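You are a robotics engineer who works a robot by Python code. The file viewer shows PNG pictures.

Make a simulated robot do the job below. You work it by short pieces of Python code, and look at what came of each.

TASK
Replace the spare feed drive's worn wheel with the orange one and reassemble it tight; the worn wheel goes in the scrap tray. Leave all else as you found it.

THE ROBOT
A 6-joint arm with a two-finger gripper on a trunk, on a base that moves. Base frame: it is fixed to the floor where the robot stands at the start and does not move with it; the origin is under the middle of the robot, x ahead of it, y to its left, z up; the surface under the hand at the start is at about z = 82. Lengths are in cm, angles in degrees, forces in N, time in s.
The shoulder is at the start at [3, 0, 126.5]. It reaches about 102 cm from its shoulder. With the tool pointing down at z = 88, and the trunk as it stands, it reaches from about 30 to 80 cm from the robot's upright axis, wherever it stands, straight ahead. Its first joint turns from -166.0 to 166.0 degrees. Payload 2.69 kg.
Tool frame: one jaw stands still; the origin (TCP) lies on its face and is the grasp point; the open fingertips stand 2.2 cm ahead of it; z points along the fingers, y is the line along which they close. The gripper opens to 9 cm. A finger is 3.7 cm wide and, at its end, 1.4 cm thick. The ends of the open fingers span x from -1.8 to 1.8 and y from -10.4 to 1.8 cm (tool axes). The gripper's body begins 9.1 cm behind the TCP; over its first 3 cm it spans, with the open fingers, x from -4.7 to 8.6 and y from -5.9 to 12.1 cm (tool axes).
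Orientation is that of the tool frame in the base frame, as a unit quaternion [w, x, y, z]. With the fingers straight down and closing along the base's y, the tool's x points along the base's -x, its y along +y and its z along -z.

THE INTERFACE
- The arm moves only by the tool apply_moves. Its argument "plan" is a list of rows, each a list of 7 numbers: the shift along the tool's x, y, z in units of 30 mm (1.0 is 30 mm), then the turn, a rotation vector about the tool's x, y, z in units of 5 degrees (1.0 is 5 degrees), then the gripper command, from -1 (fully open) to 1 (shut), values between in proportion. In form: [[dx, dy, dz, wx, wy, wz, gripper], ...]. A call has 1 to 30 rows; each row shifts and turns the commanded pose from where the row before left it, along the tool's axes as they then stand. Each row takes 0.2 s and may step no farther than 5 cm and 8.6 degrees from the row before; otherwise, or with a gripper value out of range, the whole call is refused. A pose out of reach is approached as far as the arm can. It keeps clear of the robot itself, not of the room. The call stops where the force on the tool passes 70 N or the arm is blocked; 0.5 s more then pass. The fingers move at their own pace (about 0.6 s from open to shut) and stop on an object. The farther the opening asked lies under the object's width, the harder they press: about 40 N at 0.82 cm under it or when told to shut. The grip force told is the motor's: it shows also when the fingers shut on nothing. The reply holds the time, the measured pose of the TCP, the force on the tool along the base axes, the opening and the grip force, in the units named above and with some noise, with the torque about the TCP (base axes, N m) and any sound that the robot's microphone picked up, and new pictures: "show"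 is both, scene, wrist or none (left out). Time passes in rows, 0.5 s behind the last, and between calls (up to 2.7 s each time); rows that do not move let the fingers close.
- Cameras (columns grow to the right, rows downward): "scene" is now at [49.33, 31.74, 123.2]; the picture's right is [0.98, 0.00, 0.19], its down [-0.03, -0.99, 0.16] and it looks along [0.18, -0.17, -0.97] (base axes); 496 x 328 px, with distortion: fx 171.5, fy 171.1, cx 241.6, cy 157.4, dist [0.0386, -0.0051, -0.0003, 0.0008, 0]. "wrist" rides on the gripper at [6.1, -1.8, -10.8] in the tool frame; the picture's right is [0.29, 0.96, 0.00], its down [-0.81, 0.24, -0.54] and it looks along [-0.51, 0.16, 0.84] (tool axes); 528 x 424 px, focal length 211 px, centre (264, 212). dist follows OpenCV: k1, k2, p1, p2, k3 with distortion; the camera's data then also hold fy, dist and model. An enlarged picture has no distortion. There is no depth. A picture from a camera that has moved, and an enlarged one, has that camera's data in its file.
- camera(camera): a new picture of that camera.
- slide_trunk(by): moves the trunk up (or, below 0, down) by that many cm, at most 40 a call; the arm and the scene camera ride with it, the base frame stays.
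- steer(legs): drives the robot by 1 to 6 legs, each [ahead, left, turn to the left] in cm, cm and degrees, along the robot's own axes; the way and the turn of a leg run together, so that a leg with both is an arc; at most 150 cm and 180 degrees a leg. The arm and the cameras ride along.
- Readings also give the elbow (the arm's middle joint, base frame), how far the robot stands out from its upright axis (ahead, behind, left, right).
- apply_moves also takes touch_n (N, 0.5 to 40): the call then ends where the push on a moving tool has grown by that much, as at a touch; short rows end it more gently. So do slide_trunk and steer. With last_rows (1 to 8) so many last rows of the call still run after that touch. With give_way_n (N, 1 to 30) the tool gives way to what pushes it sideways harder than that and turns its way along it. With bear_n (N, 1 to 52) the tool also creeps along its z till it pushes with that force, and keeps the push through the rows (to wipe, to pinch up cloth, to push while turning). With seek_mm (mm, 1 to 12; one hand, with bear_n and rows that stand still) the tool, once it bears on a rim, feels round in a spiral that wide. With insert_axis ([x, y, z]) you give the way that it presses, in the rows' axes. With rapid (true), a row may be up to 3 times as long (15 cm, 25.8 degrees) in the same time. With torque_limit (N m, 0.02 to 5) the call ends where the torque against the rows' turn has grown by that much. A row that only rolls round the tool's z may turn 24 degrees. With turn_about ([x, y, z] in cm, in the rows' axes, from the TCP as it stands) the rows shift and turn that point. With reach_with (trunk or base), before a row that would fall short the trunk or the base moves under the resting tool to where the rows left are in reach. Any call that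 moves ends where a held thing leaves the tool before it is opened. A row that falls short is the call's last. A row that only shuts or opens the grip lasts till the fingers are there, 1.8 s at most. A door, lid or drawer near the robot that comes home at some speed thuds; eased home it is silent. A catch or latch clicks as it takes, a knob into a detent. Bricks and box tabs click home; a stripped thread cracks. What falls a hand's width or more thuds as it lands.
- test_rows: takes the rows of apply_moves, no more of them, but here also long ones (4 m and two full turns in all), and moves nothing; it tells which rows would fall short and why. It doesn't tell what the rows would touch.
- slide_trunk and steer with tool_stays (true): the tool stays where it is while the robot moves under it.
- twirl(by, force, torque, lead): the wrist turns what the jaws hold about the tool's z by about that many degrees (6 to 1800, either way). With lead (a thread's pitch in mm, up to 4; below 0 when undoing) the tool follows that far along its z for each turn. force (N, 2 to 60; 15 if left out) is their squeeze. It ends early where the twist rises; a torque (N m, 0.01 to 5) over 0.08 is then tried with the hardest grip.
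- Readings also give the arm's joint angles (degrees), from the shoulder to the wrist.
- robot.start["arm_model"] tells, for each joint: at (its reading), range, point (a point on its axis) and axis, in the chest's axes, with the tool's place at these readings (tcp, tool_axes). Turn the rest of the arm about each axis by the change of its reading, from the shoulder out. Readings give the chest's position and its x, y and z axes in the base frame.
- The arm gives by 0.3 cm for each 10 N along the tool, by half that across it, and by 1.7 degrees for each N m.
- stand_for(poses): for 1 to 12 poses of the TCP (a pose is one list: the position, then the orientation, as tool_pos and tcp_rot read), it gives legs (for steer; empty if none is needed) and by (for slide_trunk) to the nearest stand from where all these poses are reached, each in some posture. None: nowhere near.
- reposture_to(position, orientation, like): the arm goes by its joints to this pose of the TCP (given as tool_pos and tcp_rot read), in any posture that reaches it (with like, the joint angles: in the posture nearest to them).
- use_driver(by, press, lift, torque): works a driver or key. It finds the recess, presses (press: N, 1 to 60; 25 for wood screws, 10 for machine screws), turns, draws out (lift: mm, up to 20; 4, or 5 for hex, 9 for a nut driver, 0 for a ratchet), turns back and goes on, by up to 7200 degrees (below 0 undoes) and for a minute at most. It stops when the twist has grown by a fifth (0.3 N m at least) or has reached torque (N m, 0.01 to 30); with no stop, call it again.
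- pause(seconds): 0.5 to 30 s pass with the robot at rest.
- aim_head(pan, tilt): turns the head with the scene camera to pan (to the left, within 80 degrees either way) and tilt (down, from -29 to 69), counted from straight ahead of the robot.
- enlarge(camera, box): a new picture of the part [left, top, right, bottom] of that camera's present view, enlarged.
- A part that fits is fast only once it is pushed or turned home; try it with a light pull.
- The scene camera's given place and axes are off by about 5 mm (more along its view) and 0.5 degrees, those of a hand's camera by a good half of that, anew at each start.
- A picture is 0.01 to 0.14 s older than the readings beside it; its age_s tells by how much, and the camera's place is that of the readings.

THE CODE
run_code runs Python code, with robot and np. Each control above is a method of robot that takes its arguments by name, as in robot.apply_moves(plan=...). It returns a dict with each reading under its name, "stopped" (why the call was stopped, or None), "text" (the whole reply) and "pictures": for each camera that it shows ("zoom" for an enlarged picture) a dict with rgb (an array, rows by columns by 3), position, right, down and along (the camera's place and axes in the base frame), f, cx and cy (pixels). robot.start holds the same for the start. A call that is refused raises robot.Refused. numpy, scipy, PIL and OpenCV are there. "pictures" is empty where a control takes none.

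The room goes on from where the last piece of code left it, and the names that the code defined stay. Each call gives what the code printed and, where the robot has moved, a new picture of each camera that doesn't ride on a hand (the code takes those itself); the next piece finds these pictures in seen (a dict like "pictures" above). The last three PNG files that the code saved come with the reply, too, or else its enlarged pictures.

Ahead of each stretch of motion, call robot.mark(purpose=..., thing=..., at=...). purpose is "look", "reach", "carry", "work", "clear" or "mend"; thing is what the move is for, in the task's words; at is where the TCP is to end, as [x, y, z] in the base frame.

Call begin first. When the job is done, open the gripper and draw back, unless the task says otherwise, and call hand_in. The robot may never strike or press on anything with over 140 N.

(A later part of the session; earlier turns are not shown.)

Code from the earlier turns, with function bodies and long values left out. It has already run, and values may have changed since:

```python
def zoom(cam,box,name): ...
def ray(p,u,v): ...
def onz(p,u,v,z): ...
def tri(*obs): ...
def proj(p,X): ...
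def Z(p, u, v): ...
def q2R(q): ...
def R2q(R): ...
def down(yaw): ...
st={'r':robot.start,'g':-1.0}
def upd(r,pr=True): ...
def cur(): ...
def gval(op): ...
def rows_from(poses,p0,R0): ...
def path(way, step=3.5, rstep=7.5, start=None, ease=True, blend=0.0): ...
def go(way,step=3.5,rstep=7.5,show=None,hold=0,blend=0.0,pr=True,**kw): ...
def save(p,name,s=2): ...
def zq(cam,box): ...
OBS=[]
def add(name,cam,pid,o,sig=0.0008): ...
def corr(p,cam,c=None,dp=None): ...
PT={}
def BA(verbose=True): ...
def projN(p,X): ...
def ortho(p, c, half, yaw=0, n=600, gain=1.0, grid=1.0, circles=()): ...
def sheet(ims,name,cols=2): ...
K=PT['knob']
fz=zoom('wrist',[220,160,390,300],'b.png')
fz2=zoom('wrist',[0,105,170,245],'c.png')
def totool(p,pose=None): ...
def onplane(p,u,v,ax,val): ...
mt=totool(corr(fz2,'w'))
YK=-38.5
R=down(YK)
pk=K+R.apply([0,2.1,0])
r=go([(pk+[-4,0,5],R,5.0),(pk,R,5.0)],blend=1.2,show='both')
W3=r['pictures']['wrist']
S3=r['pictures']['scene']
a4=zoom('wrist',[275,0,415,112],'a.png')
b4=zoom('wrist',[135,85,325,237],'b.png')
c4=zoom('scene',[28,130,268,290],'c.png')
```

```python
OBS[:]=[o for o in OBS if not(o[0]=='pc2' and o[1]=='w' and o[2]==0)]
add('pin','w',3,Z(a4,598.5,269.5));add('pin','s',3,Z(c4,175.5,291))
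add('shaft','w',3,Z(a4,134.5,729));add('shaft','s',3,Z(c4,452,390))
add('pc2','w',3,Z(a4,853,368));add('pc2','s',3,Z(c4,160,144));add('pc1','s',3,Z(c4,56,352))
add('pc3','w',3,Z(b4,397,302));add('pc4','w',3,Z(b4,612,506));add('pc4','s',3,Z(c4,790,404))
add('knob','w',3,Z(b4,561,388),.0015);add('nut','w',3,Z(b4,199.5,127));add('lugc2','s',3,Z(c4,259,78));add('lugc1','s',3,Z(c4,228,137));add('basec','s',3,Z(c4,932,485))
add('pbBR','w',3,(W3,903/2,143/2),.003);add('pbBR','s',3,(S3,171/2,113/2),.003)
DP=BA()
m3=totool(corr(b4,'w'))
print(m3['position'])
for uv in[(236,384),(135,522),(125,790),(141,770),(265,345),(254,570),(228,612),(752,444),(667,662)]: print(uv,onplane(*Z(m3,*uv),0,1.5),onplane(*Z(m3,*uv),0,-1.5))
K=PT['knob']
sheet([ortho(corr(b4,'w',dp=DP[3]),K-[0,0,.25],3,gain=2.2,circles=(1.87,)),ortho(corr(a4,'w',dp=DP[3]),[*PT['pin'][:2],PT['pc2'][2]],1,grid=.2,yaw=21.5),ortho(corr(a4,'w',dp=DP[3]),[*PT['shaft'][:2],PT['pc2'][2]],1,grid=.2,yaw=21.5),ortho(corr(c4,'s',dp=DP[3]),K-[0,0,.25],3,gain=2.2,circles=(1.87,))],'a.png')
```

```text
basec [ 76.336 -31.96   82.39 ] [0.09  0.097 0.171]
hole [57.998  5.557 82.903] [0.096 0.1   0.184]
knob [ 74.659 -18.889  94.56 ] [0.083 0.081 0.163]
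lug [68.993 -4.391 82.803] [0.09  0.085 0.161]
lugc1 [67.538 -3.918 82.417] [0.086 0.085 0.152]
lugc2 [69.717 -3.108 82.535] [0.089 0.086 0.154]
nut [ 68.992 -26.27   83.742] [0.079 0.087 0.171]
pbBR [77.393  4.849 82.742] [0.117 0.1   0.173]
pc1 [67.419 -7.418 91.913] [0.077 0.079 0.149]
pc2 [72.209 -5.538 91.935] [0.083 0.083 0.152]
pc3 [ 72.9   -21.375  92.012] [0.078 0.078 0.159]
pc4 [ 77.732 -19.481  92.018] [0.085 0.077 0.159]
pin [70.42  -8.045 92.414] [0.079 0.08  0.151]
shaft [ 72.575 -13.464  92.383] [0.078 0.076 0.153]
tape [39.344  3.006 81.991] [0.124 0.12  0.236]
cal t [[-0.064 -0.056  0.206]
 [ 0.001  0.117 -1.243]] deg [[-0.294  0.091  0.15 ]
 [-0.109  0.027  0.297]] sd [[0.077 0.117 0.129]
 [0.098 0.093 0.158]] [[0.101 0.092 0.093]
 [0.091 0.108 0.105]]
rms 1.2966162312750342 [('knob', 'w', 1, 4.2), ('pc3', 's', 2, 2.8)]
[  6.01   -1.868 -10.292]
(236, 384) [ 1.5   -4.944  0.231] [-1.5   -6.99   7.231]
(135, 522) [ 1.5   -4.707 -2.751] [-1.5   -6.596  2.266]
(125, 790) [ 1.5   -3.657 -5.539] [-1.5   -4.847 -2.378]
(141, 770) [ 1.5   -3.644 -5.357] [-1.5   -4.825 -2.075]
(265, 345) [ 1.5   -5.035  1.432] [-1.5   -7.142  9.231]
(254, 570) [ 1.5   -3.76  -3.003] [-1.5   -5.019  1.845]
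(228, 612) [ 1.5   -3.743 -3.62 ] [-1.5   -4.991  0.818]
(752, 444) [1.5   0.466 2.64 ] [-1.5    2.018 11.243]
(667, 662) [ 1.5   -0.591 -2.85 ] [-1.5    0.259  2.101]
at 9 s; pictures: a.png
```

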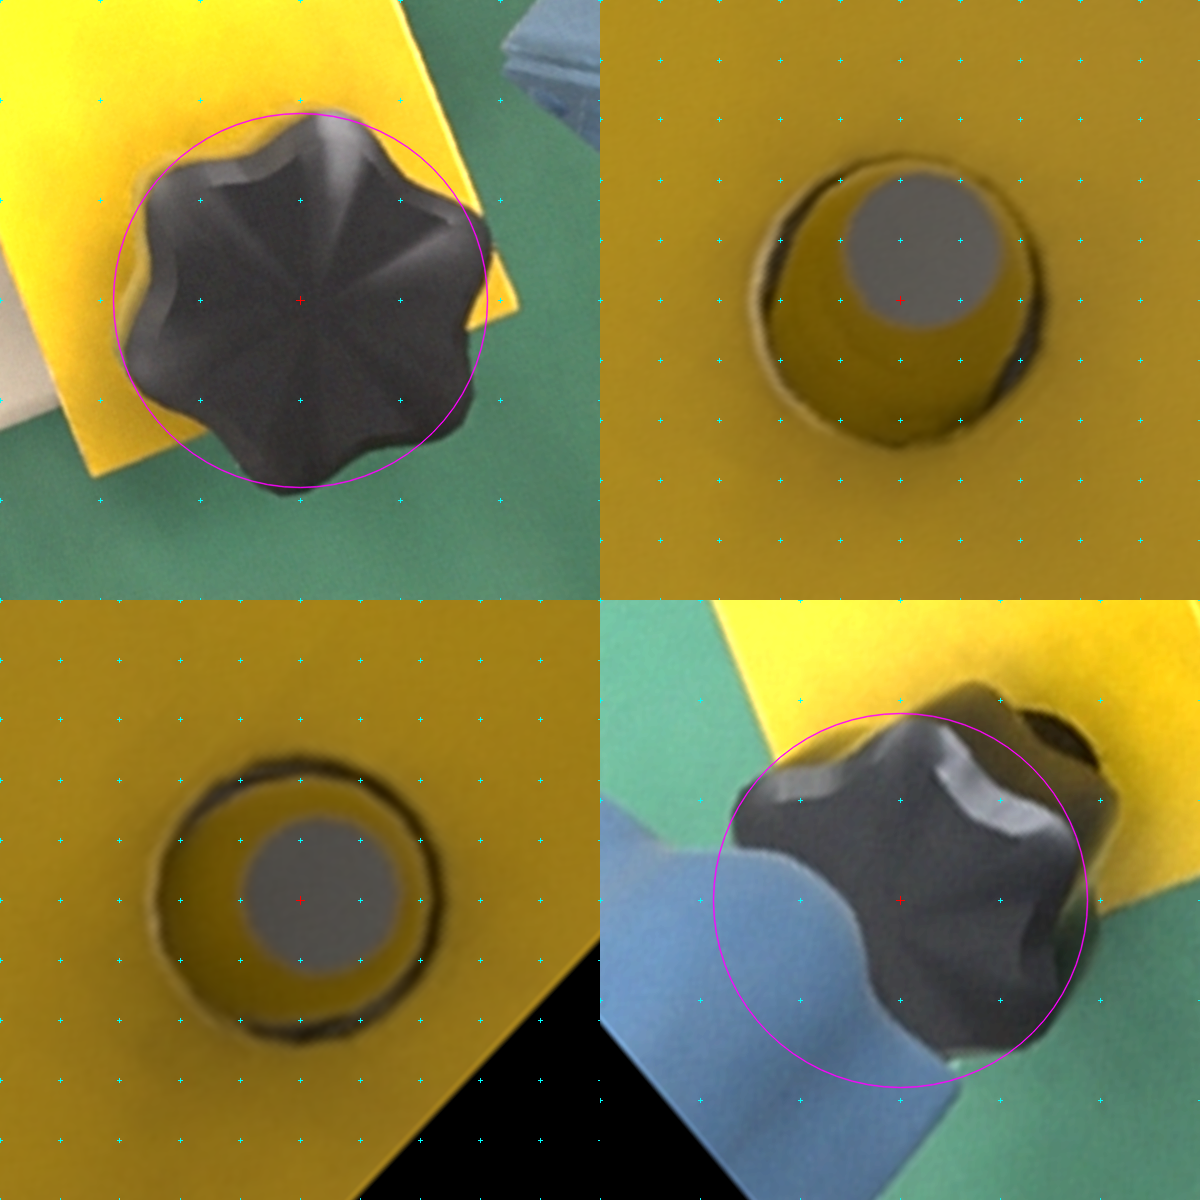

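```python
STUD=np.array([74.73,-18.89,0]);SH=np.array([72.575,-13.464,0]);PIN=np.array([70.42,-8.045,0]);YD=21.6
def tcp_for(c,z,yaw,off,dx=0):
    p=np.array([c[0],c[1],z],float)+down(yaw).apply([dx,off,0]);return p
R=down(YK)
robot.mark(purpose='reach',thing='star knob of the spare feed drive',at=tcp_for(STUD,94.7,YK,1.75).round(1).tolist())
r=go([(tcp_for(STUD,94.7,YK,2.15),R,4.4)],step=1.6,pr=False)
print(r['tool_pos'],r['wrist_force'])
r=go([(tcp_for(STUD,94.7,YK,1.76),R,3.0)],step=.2,hold=3,show='wrist')
save(r['pictures']['wrist'],'w.png')
```

```text
[76.13, -17.19, 94.55] [0.5, 0.2, -0.7]
t: 11.9
tool_pos: [75.82, -17.71, 94.5]
tcp_rot: [-0.001, 0.329, 0.944, 0.002]
wrist_force: [-1.3, -5.0, 1.3]
mean force: [-2.01, -4.39, -0.11]
wrist_torque: [0.02, -0.04, 0.02]
opening: 3.42
finger_force: 21.9
joint angles: [13.7, 73.5, 0.0, 46.7, 0.1, 59.6, 24.8]
elbow: [41.75, -9.62, 134.32]
joints allow a turn about the tool's z of: [140.0, -190.0]
trunk travel left (down, up): [-33.3, 20.7]
robot x, y, heading: [-0.06, 0.11, -0.0]
stands out: [88.0, 27.0, 27.0, 27.0]
chest position: [0.47, -0.15, 126.39]
chest axes: [[1.0, 0.0, -0.0045], [0.0, 1.0, 0.0017], [0.0045, -0.0017, 1.0]]
head pan, tilt: [-10.9, 9.6]
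at 12 s; pictures: scene, w.png
```

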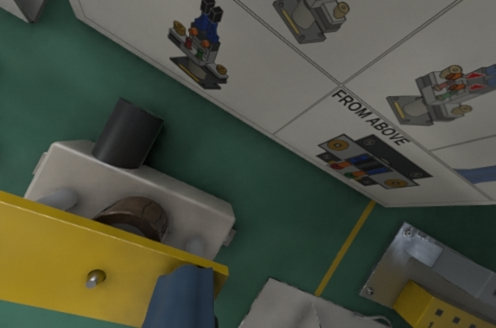

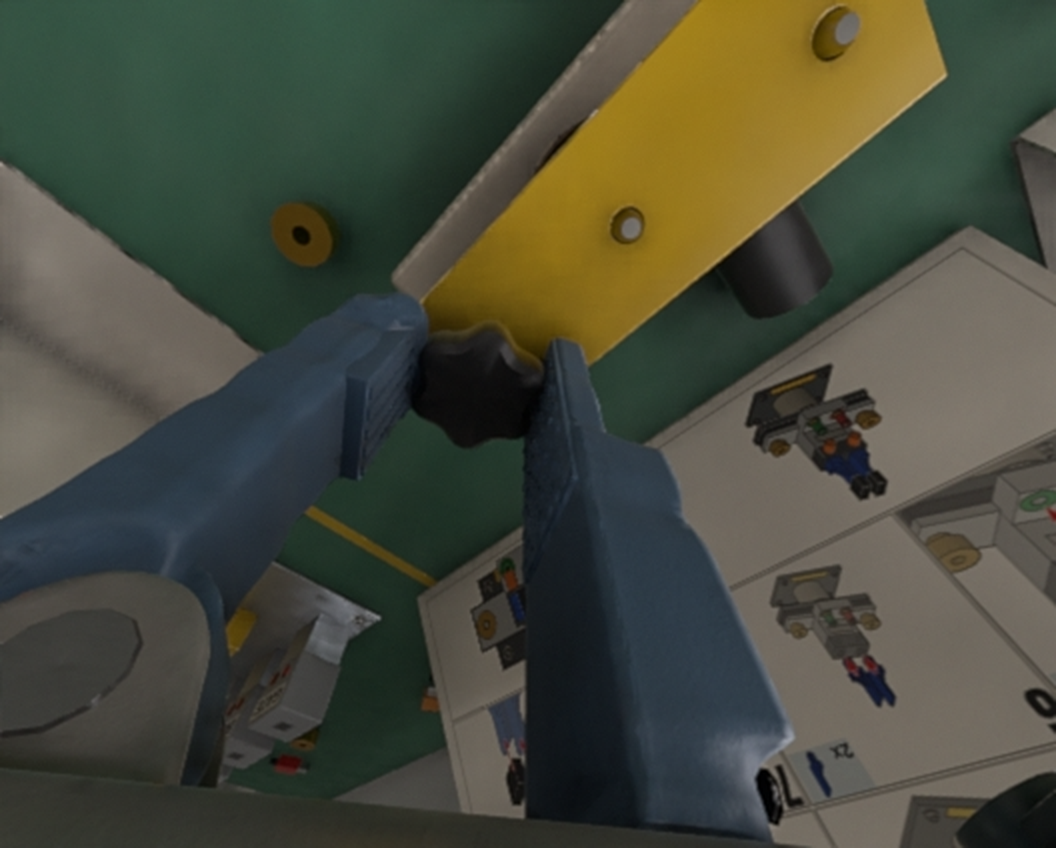

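```python
kz0=zoom('wrist',[195,145,285,235],'a.png');PK0=cur()
robot.mark(purpose='work',thing='star knob of the spare feed drive',at=[75.8,-17.7,94.7])
r=upd(robot.twirl(by=-360,force=20,torque=1.0,lead=-1.5))
kz1=zoom('wrist',[195,145,285,235],'b.png');PK1=cur()
save(robot.camera(camera='wrist')['pictures']['wrist'],'w.png')
```

```text
a.png (424, 528, 3) {'position': array([ 69.93, -15.42, 105.17]), 'right': array([0.372, 0.928, 0.001]), 'down': array([ 0.785, -0.315,  0.534]), 'along': array([ 0.496, -0.198, -0.845]), 'f': 992.1, 'cx': 377.1, 'cy': 315.6, 'age_s': 0.053}
t: 35.8
tool_pos: [73.42, -20.28, 94.5]
tcp_rot: [0.007, 0.905, -0.426, -0.001]
wrist_force: [1.2, 1.7, 0.7]
wrist_torque: [-0.02, -0.1, -0.02]
opening: 3.24
finger_force: 39.1
joint angles: [15.7, 70.4, 0.0, 53.7, -0.9, 55.9, -144.8]
elbow: [40.99, -10.85, 136.31]
trunk travel left (down, up): [-33.3, 20.7]
robot x, y, heading: [-0.02, 0.06, -0.1]
stands out: [81.2, 27.0, 27.0, 30.7]
chest position: [0.52, -0.11, 126.39]
chest axes: [[1.0, -0.0016, -0.0046], [0.0016, 1.0, 0.001], [0.0046, -0.001, 1.0]]
head pan, tilt: [-10.9, 9.6]
fingers rolled: -187.0
strokes: 5
stopped: the arm has no room for the strokes
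b.png (424, 528, 3) {'position': array([ 78.87, -23.68, 104.97]), 'right': array([-0.554, -0.832,  0.015]), 'down': array([-0.698,  0.474,  0.536]), 'along': array([-0.453,  0.287, -0.844]), 'f': 992.1, 'cx': 377.1, 'cy': 315.6, 'age_s': 0.043}
at 36 s; pictures: scene, a.png, b.png, w.png
```

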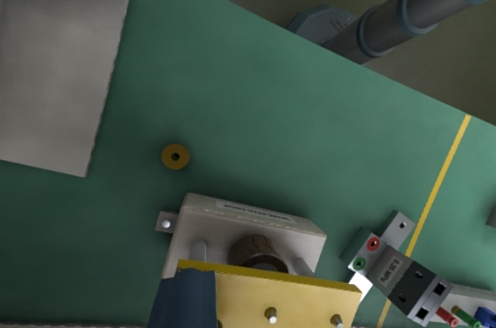

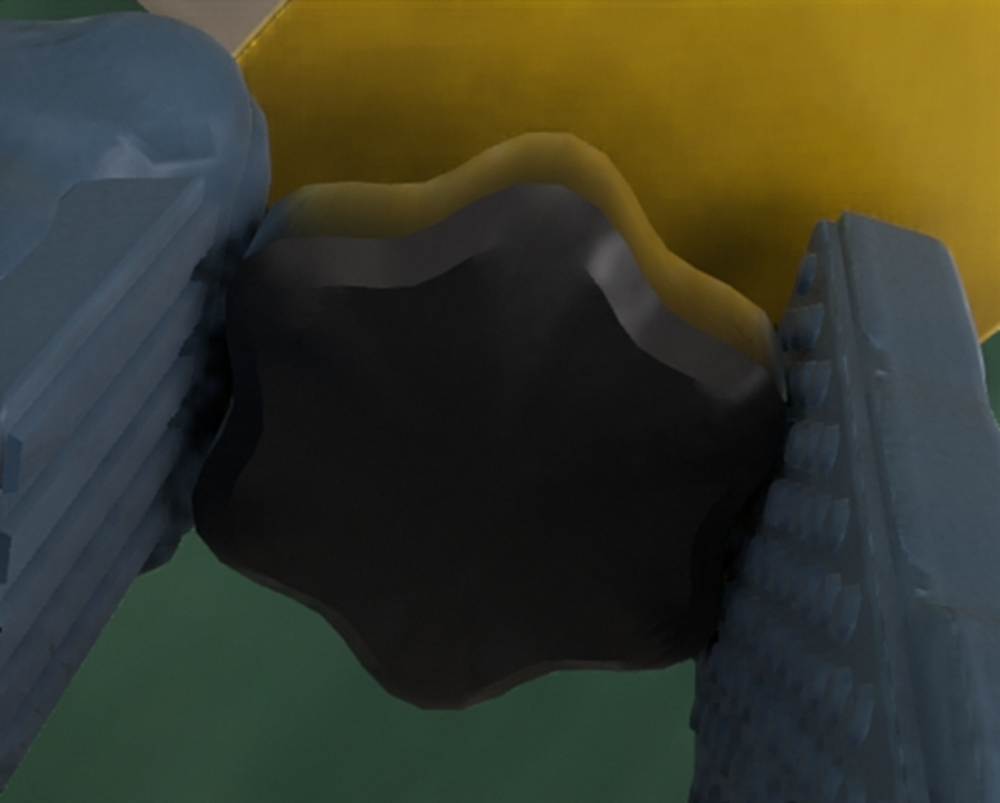

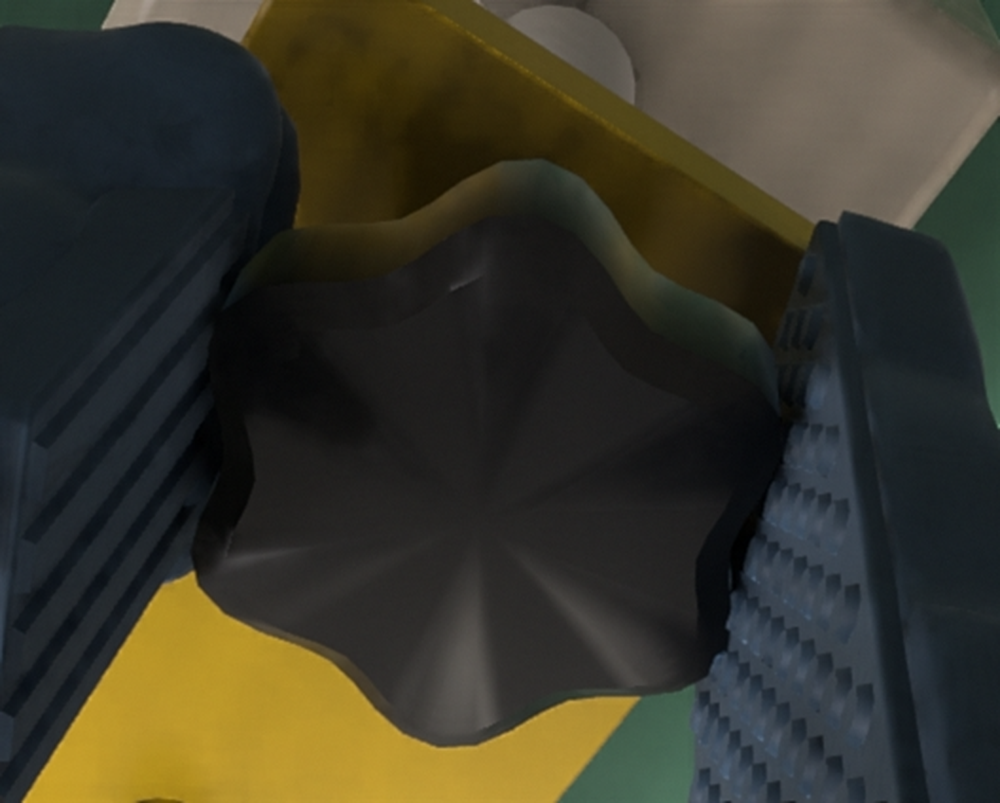

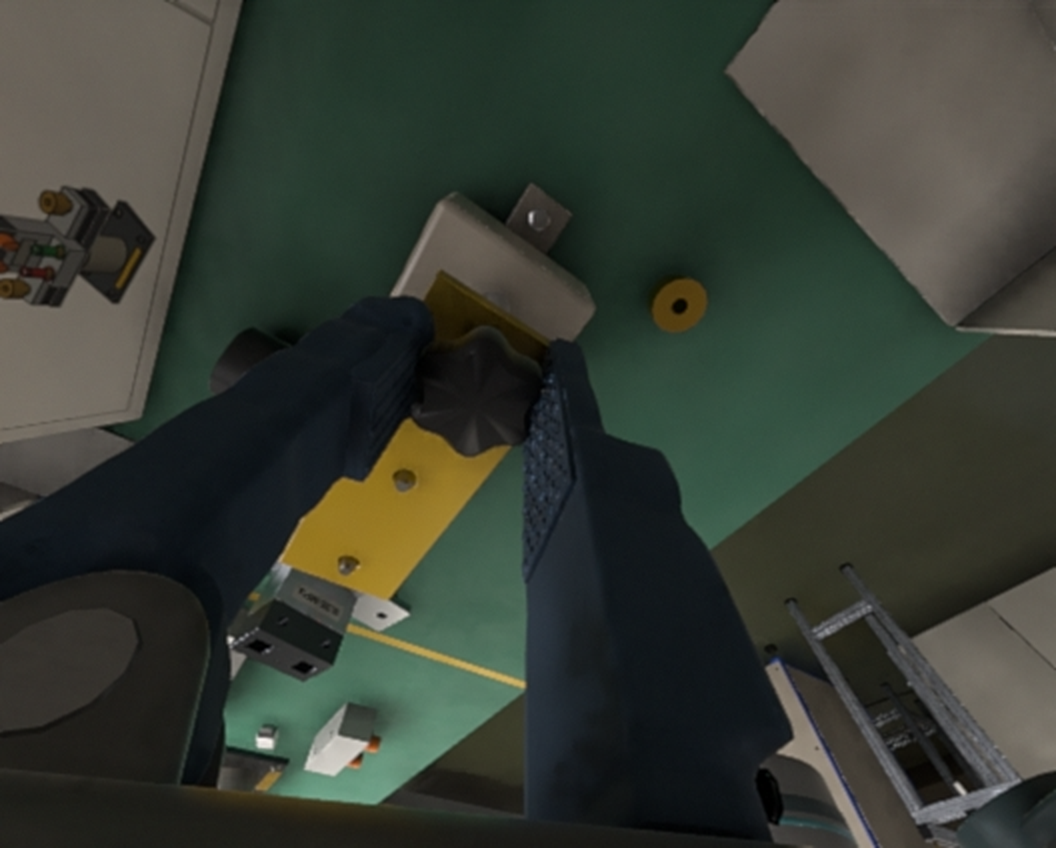

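```python
W4=robot.camera(camera='wrist')['pictures']['wrist'];S4=robot.camera(camera='scene')['pictures']['scene']
a5=zoom('wrist',[200,20,390,172],'a.png')
b5=zoom('wrist',[125,215,245,311],'b.png')
c5=zoom('scene',[120,140,400,328],'c.png')
```

```text
a.png (424, 528, 3) {'position': array([ 78.87, -23.68, 104.97]), 'right': array([-0.554, -0.832,  0.015]), 'down': array([-0.698,  0.474,  0.536]), 'along': array([-0.453,  0.287, -0.844]), 'f': 585.2, 'cx': 177.9, 'cy': 534.4, 'age_s': 0.043}
b.png (424, 528, 3) {'position': array([ 78.87, -23.68, 104.97]), 'right': array([-0.554, -0.832,  0.015]), 'down': array([-0.698,  0.474,  0.536]), 'along': array([-0.453,  0.287, -0.844]), 'f': 926.5, 'cx': 611.6, 'cy': -12.4, 'age_s': 0.043}
c.png (324, 496, 3) {'position': array([ 64.64, -25.02, 101.35]), 'right': array([-0.623,  0.76 ,  0.185]), 'down': array([0.782, 0.605, 0.15 ]), 'along': array([ 0.002,  0.238, -0.971]), 'f': 303.6, 'cx': 217.7, 'cy': 30.7, 'age_s': 0.031}
at 36 s; pictures: a.png, b.png, c.png
```

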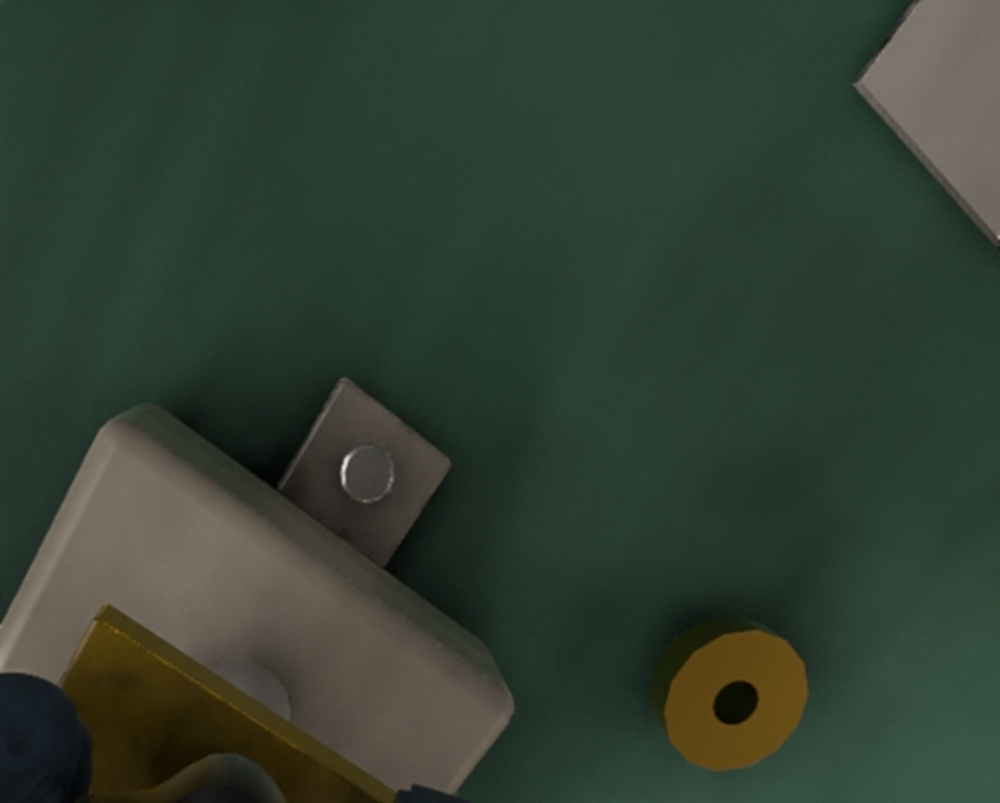

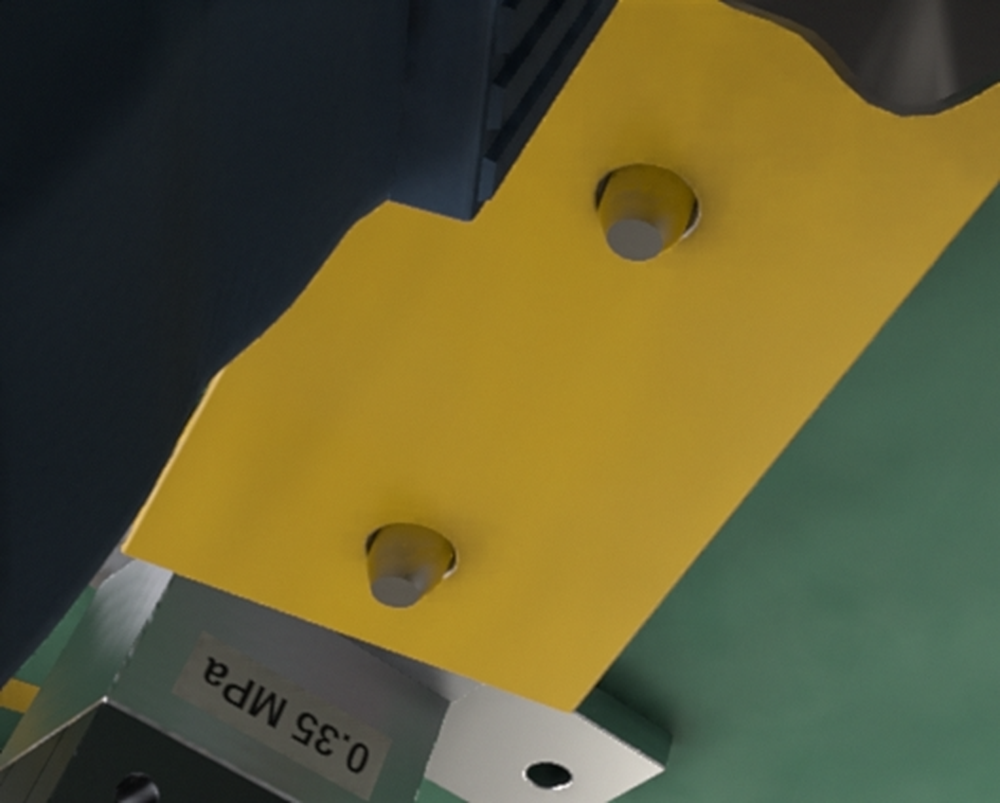

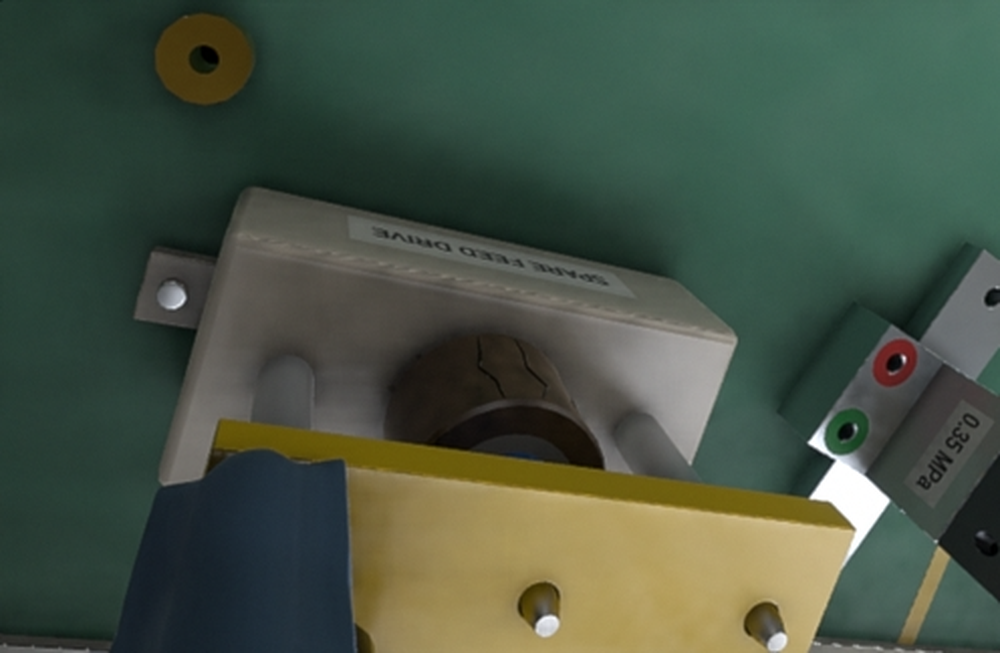

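```python
print('board base corner now',onz(*Z(corr(a5,'w'),861,85),82.39),onz(corr(S4,'s'),86.5,177.5,82.39))
print('nut now',onz(*Z(corr(a5,'w'),736,702),83.74))
add('pin','w',4,Z(b5,395.5,591));add('shaft','w',4,Z(b5,635,240));add('pc1','w',4,Z(b5,574,712));add('pc2','w',4,Z(b5,122,551));add('pc4','w',4,Z(a5,98,617));add('nut','w',4,Z(a5,736,702));add('hole','w',4,Z(b5,548,775))
add('pin','s',4,Z(c5,777,642));add('shaft','s',4,Z(c5,547,626));add('nut','s',4,Z(c5,204,59));add('pc1','s',4,Z(c5,855,530));add('hole','s',4,Z(c5,995,297),.002)
add('tape','s',4,(S4,469,116),.003);add('tape','w',4,(W4,524/2,685/2),.005)
add('lugR','w',4,Z(a5,368,474));add('lugR','s',4,Z(c5,171,296))
DP=BA()
print('board base corner now',onz(*Z(corr(a5,'w',dp=DP[4]),861,85),PT['basec'][2]))
print(DP)
K=PT['knob']
sheet([ortho(corr(kz0,'w'),[*STUD[:2],K[2]-.25],2.4,gain=2.5,circles=(1.9,),grid=.5),ortho(corr(kz1,'w'),[*STUD[:2],K[2]-.25],2.4,gain=2.5,circles=(1.9,),grid=.5)],'a.png')
```

```text
board base corner now [ 76.431 -32.343  82.39 ] [ 76.274 -31.817  82.39 ]
nut now [ 68.98  -26.672  83.74 ]
basec [ 76.35  -32.123  82.174] [0.05  0.061 0.167]
hole [58.078  5.45  82.788] [0.059 0.053 0.161]
knob [ 74.693 -19.034  94.414] [0.04  0.034 0.157]
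lug [68.988 -4.504 82.718] [0.048 0.042 0.165]
lugR [ 76.114 -22.645  82.646] [0.037 0.057 0.152]
lugc1 [67.528 -4.031 82.351] [0.044 0.042 0.155]
lugc2 [69.705 -3.221 82.469] [0.045 0.042 0.156]
nut [ 68.95  -26.345  83.699] [0.036 0.042 0.152]
pbBR [77.362  4.741 82.695] [0.078 0.057 0.173]
pc1 [67.442 -7.553 91.836] [0.034 0.035 0.149]
pc2 [72.223 -5.655 91.827] [0.035 0.036 0.15 ]
pc3 [ 72.924 -21.523  91.874] [0.034 0.035 0.154]
pc4 [ 77.749 -19.665  91.757] [0.03  0.029 0.154]
pin [70.439 -8.172 92.336] [0.032 0.033 0.149]
shaft [ 72.574 -13.572  92.315] [0.028 0.029 0.149]
tape [39.47   3.005 82.041] [0.107 0.101 0.198]
cal t [[-0.284  0.014  0.352]
 [ 0.058  0.149 -1.086]] deg [[-0.107  0.196  0.318]
 [-0.149 -0.065  0.336]] sd [[0.035 0.087 0.126]
 [0.056 0.049 0.144]] [[0.072 0.074 0.093]
 [0.069 0.074 0.103]]
rms 2.058092104945816 [('pin', 's', 1, 3.3), ('shaft', 'w', 1, 3.0), ('knob', 'w', 1, 4.6), ('pc1', 's', 1, 3.3), ('pc3', 's', 2, 3.2), ('hole', 'w', 0, 2.7), ('basec', 's', 1, 2.8), ('shaft', 'w', 3, 3.7), ('shaft', 's', 3, 2.8), ('pc4', 'w', 3, 3.1), ('pc4', 's', 3, 2.7), ('nut', 'w', 3, 3.1), ('basec', 's', 3, 2.7), ('pc1', 'w', 4, 3.1), ('nut', 'w', 4, 2.8), ('shaft', 's', 4, 2.7), ('nut', 's', 4, 10.4), ('pc1', 's', 4, 3.2), ('lugR', 'w', 4, 4.2), ('lugR', 's', 4, 4.7)]
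board base corner now [ 76.305 -32.203  82.174]
{0: array([ 0.018, -0.005,  0.005, -0.   , -0.002, -0.001]), 1: array([-0.032, -0.033,  0.02 , -0.   ,  0.001,  0.   ]), 2: array([ 0.   , -0.   ,  0.004, -0.   ,  0.001,  0.   ]), 3: array([ 0.019,  0.02 ,  0.006, -0.   ,  0.001,  0.004]), 4: array([-0.008,  0.015, -0.042, -0.   ,  0.002, -0.008])}
at 36 s; pictures: a.png
```

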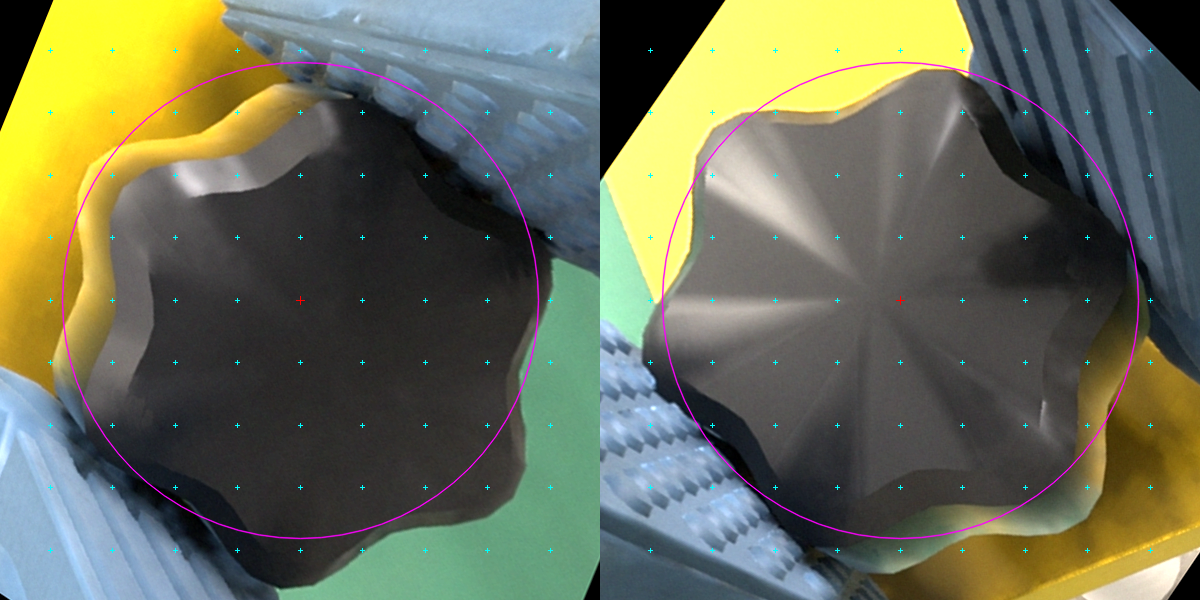

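```python
STUD=np.array([74.71,-19.07,0])
def yaw_of(R=None):
    R=R or cur()[1]; x=R.apply([-1,0,0]); return np.degrees(np.arctan2(x[1],x[0]))
def brief(r,tag=''):
    t,R=cur();F=np.array(r.get('mean force',r.get('mean_force',r['wrist_force'])))
    print(tag,'t',r['t'],'pos',t,'yaw %.1f'%yaw_of(R),'F',F,'Ftool',R.inv().apply(F).round(1),'T',r['wrist_torque'],'op',r['opening'],r['finger_force'],'stop',r['stopped'],*[l for l in r['text'].split('\n') if 'sound' in l or 'heard' in l])
def roll_rows(deg,g,dz=0,step=20):
    n=int(np.ceil(abs(deg)/step))+1;w=np.ones(n);w[0]=w[-1]=.5;w/=w.sum()
    return [[0,0,float(-dz*k/3),0,0,float(-deg*k/5),g] for k in w]   # deg: yaw, + is anticlockwise from above
def am(rows,**kw):
    r=robot.apply_moves(plan=rows,**kw);st['g']=rows[-1][6];return upd(r,False)
def still(n,g=None): return [[0,0,0,0,0,0,st['g'] if g is None else g]]*n
def regrip(deg,dx=0,dy=0.55,dz=0,op=3.05):
    go_,gc=gval(4.6),gval(op)
    rows=[[dx/3,dy/6,0,0,0,0,go_],[0,dy/6,-dz/3,0,0,0,go_]]+roll_rows(deg,go_,step=23)+[[0,-.55/3,0,0,0,0,gval(3.7)]]+still(3,gc)
    r=am(rows,turn_about=[0,-2.26,0]);brief(r,'regrip');return r
st['g']=gval(2.5)
r=regrip(-235,dx=-0.11,dy=0.5,dz=0.1)
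print(cur()[1].inv().apply(STUD-cur()[0])[:2])
kz2=zoom('wrist',[195,145,285,235],'a.png');PK2=cur()
print(r['text'])
```

```text
Traceback (most recent call last):
  File "code21", line 19, in <module>
    r=regrip(-235,dx=-0.11,dy=0.5,dz=0.1)
  File "code21", line 17, in regrip
    r=am(rows,turn_about=[0,-2.26,0]);brief(r,'regrip');return r
  File "code21", line 12, in am
    r=robot.apply_moves(plan=rows,**kw);st['g']=rows[-1][6];return upd(r,False)
Refused: row 3 steps farther than a row can; nothing moved
at 36 s; pictures: scene
```

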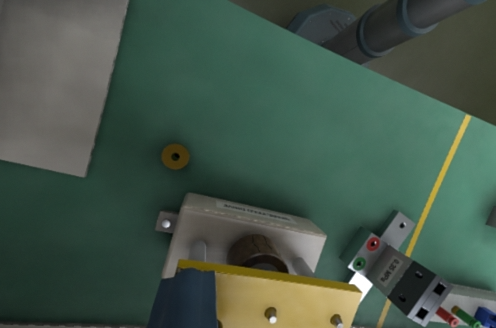

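```python
def regrip(deg,dx=0,dy=0.55,dz=0,op=3.05):
    go_,gc=gval(4.6),gval(op)
    rows=[[0,0,0,0,0,0,go_],[dx/3,dy/3,-dz/3,0,0,0,go_]]+roll_rows(deg,go_,step=17)+[[0,0,0,0,0,0,go_],[0,-.55/3,0,0,0,0,gval(3.7)]]+still(3,gc)
    r=am(rows,turn_about=[0,-2.26,0],rapid=True);brief(r,'regrip');return r
r=regrip(-235,dx=-0.11,dy=0.5,dz=0.1)
print(cur()[1].inv().apply(STUD+[0,0,94]-cur()[0])[:2])
kz2=zoom('wrist',[195,145,285,235],'a.png');PK2=cur()
print(r['text'],r.keys())
```

```text
regrip t 40.8 pos [ 76.26 -19.62  94.44] yaw -105.5 F [ 3.41 -1.43 -0.19] Ftool [-0.5  3.7  0.2] T [-0.01, 0.08, 0.04] op 3.45 19.5 stop None
[ 0.121 -1.638]
a.png (424, 528, 3) {'position': array([ 76.26, -13.21, 104.98]), 'right': array([ 1.   ,  0.022, -0.009]), 'down': array([ 0.023, -0.839,  0.544]), 'along': array([ 0.004, -0.544, -0.839]), 'f': 992.1, 'cx': 377.1, 'cy': 315.6, 'age_s': 0.033}
t: 40.8
tool_pos: [76.26, -19.62, 94.44]
tcp_rot: [0.002, 0.796, 0.605, -0.007]
wrist_force: [3.6, 0.4, 0.6]
mean force: [3.41, -1.43, -0.19]
wrist_torque: [-0.01, 0.08, 0.04]
opening: 3.45
finger_force: 19.5
joint angles: [14.6, 76.0, 0.0, 41.5, -0.8, 62.6, 91.1]
elbow: [42.01, -10.53, 132.38]
joints allow a turn about the tool's z of: [80.0, -260.0]
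trunk travel left (down, up): [-33.3, 20.7]
robot x, y, heading: [-0.02, 0.06, -0.1]
stands out: [89.2, 27.0, 27.0, 28.3]
chest position: [0.7, -0.14, 126.54]
chest axes: [[1.0, -0.0016, -0.005], [0.0016, 1.0, 0.0011], [0.005, -0.0011, 1.0]]
head pan, tilt: [-10.9, 9.6] dict_keys(['stopped', 'text', 't', 'tool_pos', 'tcp_rot', 'wrist_force', 'mean force', 'wrist_torque', 'opening', 'finger_force', 'joint angles', 'elbow', "joints allow a turn about the tool's z of", 'trunk travel left (down, up)', 'robot x, y, heading', 'stands out', 'chest position', 'chest axes', 'head pan, tilt', 'pictures'])
at 41 s; pictures: scene, a.png
```

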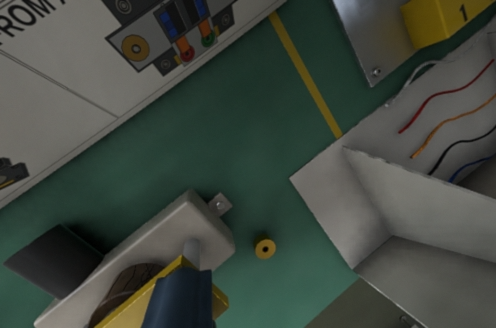

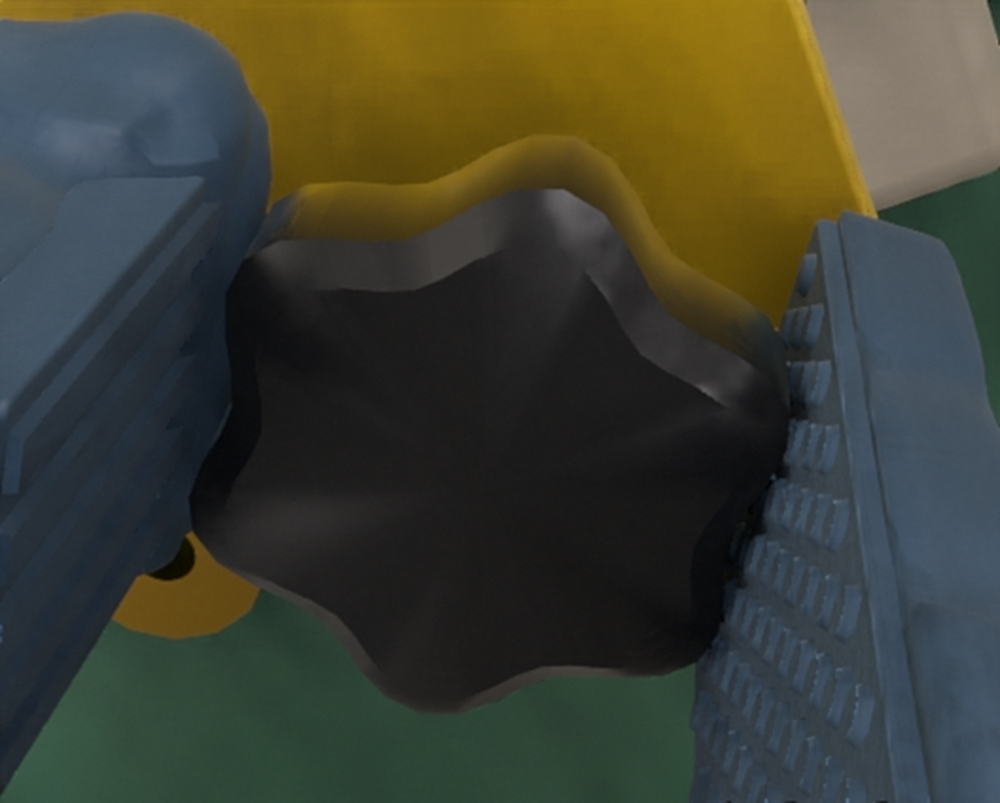

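```python
def stroke(deg,dz,cx=0,cy=-1.7,step=13,**kw):
    r=am(roll_rows(deg,st['g'],dz=dz,step=step)+still(3),turn_about=[cx,cy,0],rapid=step>8.5,**kw);brief(r,'stroke')
    print('   stud in tool',cur()[1].inv().apply(STUD+[0,0,94]-cur()[0])[:2]);return r
r=stroke(240,0.35,cx=0.03,cy=-1.68)
kz3=zoom('wrist',[195,145,285,235],'a.png');PK3=cur()
```

```text
stroke t 45.4 pos [ 73.48 -20.19  94.62] yaw 134.7 F [-1.3  -0.69 -6.12] Ftool [-0.5  1.4  6.1] T [0.05, 0.06, 0.05] op 3.45 20.0 stop None
   stud in tool [ 0.067 -1.666]
a.png (424, 528, 3) {'position': array([ 79.04, -23.2 , 105.18]), 'right': array([-0.478, -0.878,  0.009]), 'down': array([-0.74 ,  0.408,  0.535]), 'along': array([-0.474,  0.249, -0.845]), 'f': 992.1, 'cx': 377.1, 'cy': 315.6, 'age_s': 0.037}
at 45 s; pictures: scene, a.png
```

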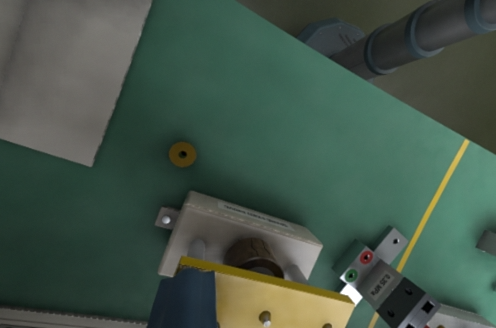

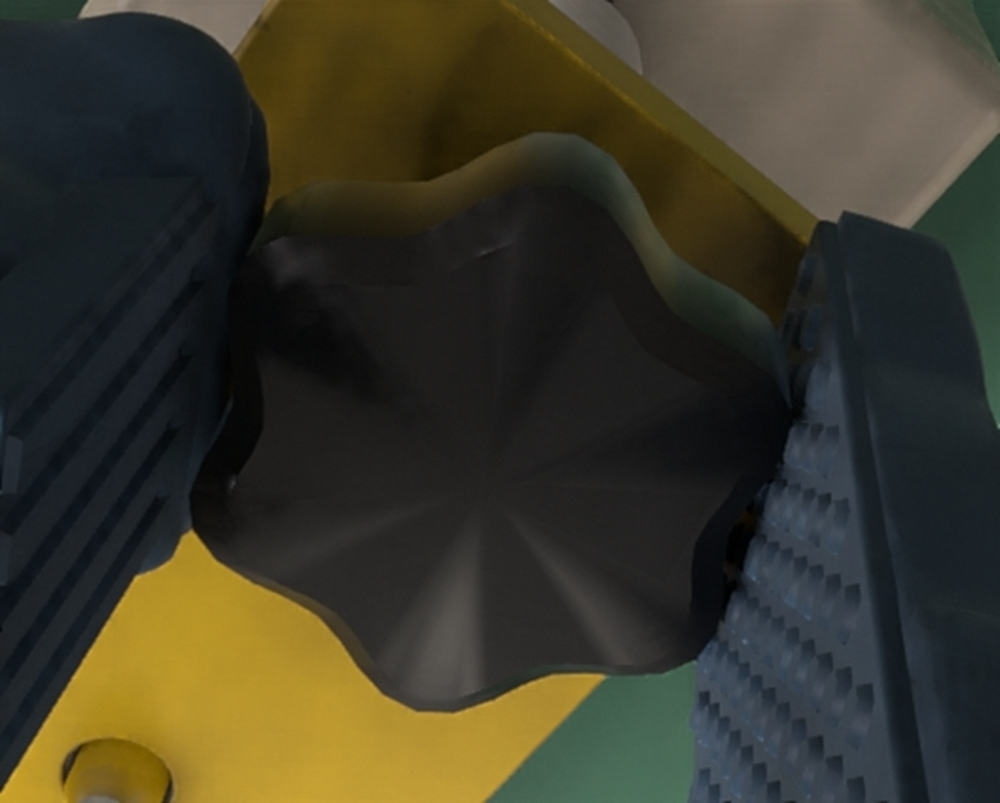

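```python
turned=413;KZ=[]
for i in range(3):
    r=regrip(-240,dz=-0.22)
    if r['stopped']: break
    KZ.append((zq('wrist',[195,145,285,235]),cur()))
    r=stroke(240,0.35,cx=0.03,cy=-1.68);turned+=240
    KZ.append((zq('wrist',[195,145,285,235]),cur()))
    if r['stopped'] or r['mean force'][2]>-2.5: break
print(turned)
sheet([np.clip(k[0]['rgb']*2.,0,255).astype(np.uint8) for k in KZ],'a.png')
```

```text
regrip t 51.5 pos [ 76.38 -19.43  94.47] yaw -105.5 F [ 3.57 -1.19  0.08] Ftool [-0.2  3.8 -0.1] T [0.05, 0.14, -0.03] op 3.45 18.8 stop None
stroke t 56.1 pos [ 73.39 -20.25  94.66] yaw 134.5 F [ 1.2  -6.33 -5.92] Ftool [5.3 3.5 6. ] T [0.08, -0.12, -0.11] op 3.45 19.8 stop None
   stud in tool [ 0.081 -1.775]
regrip t 62.1 pos [ 76.41 -19.47  94.56] yaw -105.5 F [-2.2  -0.42 -0.36] Ftool [-1.  -2.   0.4] T [-0.01, -0.08, -0.01] op 3.45 19.9 stop None
stroke t 66.8 pos [ 73.6  -20.31  94.88] yaw 134.6 F [-0.34 -8.81 -6.69] Ftool [6.  6.4 6.8] T [-0.17, 0.01, -0.12] op 3.45 19.0 stop None
   stud in tool [-0.106 -1.67 ]
regrip t 73.2 pos [ 76.36 -19.52  95.  ] yaw -105.8 F [-1.22 -1.   -0.05] Ftool [-1.3 -0.9  0.1] T [-0.03, -0.09, -0.01] op 3.45 19.6 stop None
stroke t 77.9 pos [ 73.58 -20.12  95.33] yaw 134.2 F [-2.39 -6.23 -0.58] Ftool [2.8 6.  0.7] T [-0.15, 0.08, 0.0] op 3.45 19.1 stop None
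   stud in tool [ 0.03  -1.568]
1133
at 78 s; pictures: scene, a.png
```

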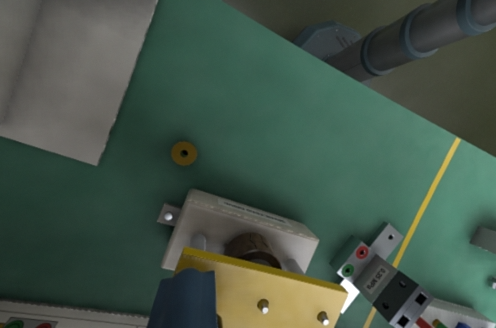

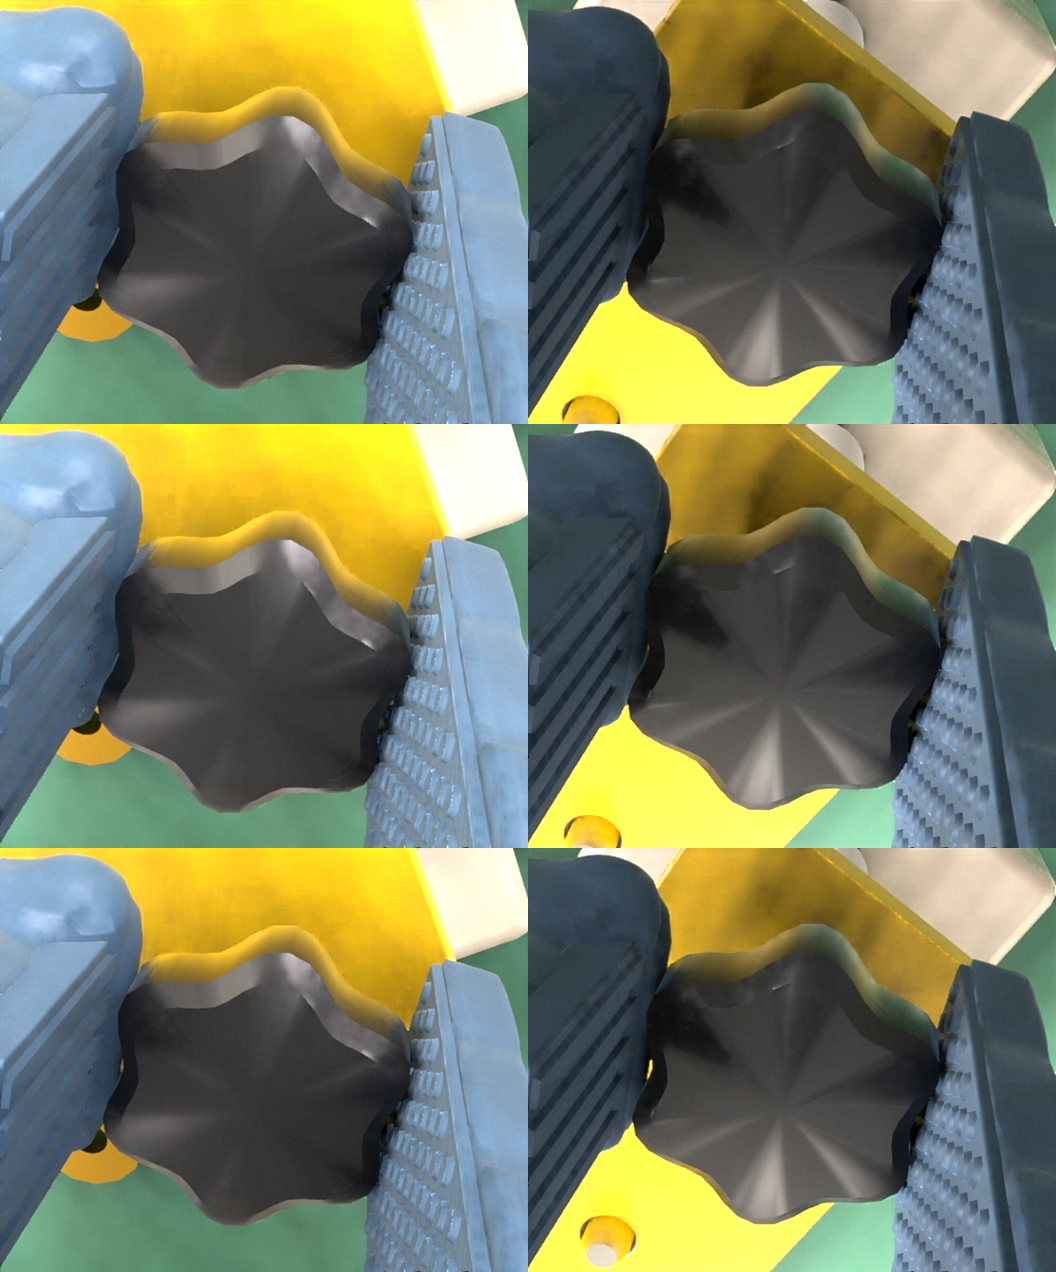

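```python
KOFF=cur();KZoff=KZ[-1]
robot.mark(purpose='carry',thing='star knob of the spare feed drive',at=[73.5,-20.2,98.3])
g=st['g']
r=am([[0.04/3,0.09/3,-.2/3,0,0,0,g]]+[[0,0,-.4/3,0,0,0,g]]*7,touch_n=8,show='both');brief(r)
save(r['pictures']['wrist'],'w.png');save(r['pictures']['scene'],'s.png')
kz4=zoom('wrist',[195,145,285,235],'a.png');PK4=cur()
```

```text
t 80.0 pos [ 73.56 -20.17  98.3 ] yaw 134.4 F [-0.5 -0.4 -0.5] Ftool [-0.1  0.6  0.5] T [0.03, -0.02, -0.01] op 3.45 19.5 stop None
a.png (424, 528, 3) {'position': array([ 79.2 , -23.14, 109.04]), 'right': array([-0.483, -0.875,  0.011]), 'down': array([-0.735,  0.413,  0.538]), 'along': array([-0.475,  0.252, -0.843]), 'f': 992.1, 'cx': 377.1, 'cy': 315.6, 'age_s': 0.026}
at 80 s; pictures: scene, w.png, s.png, a.png
```

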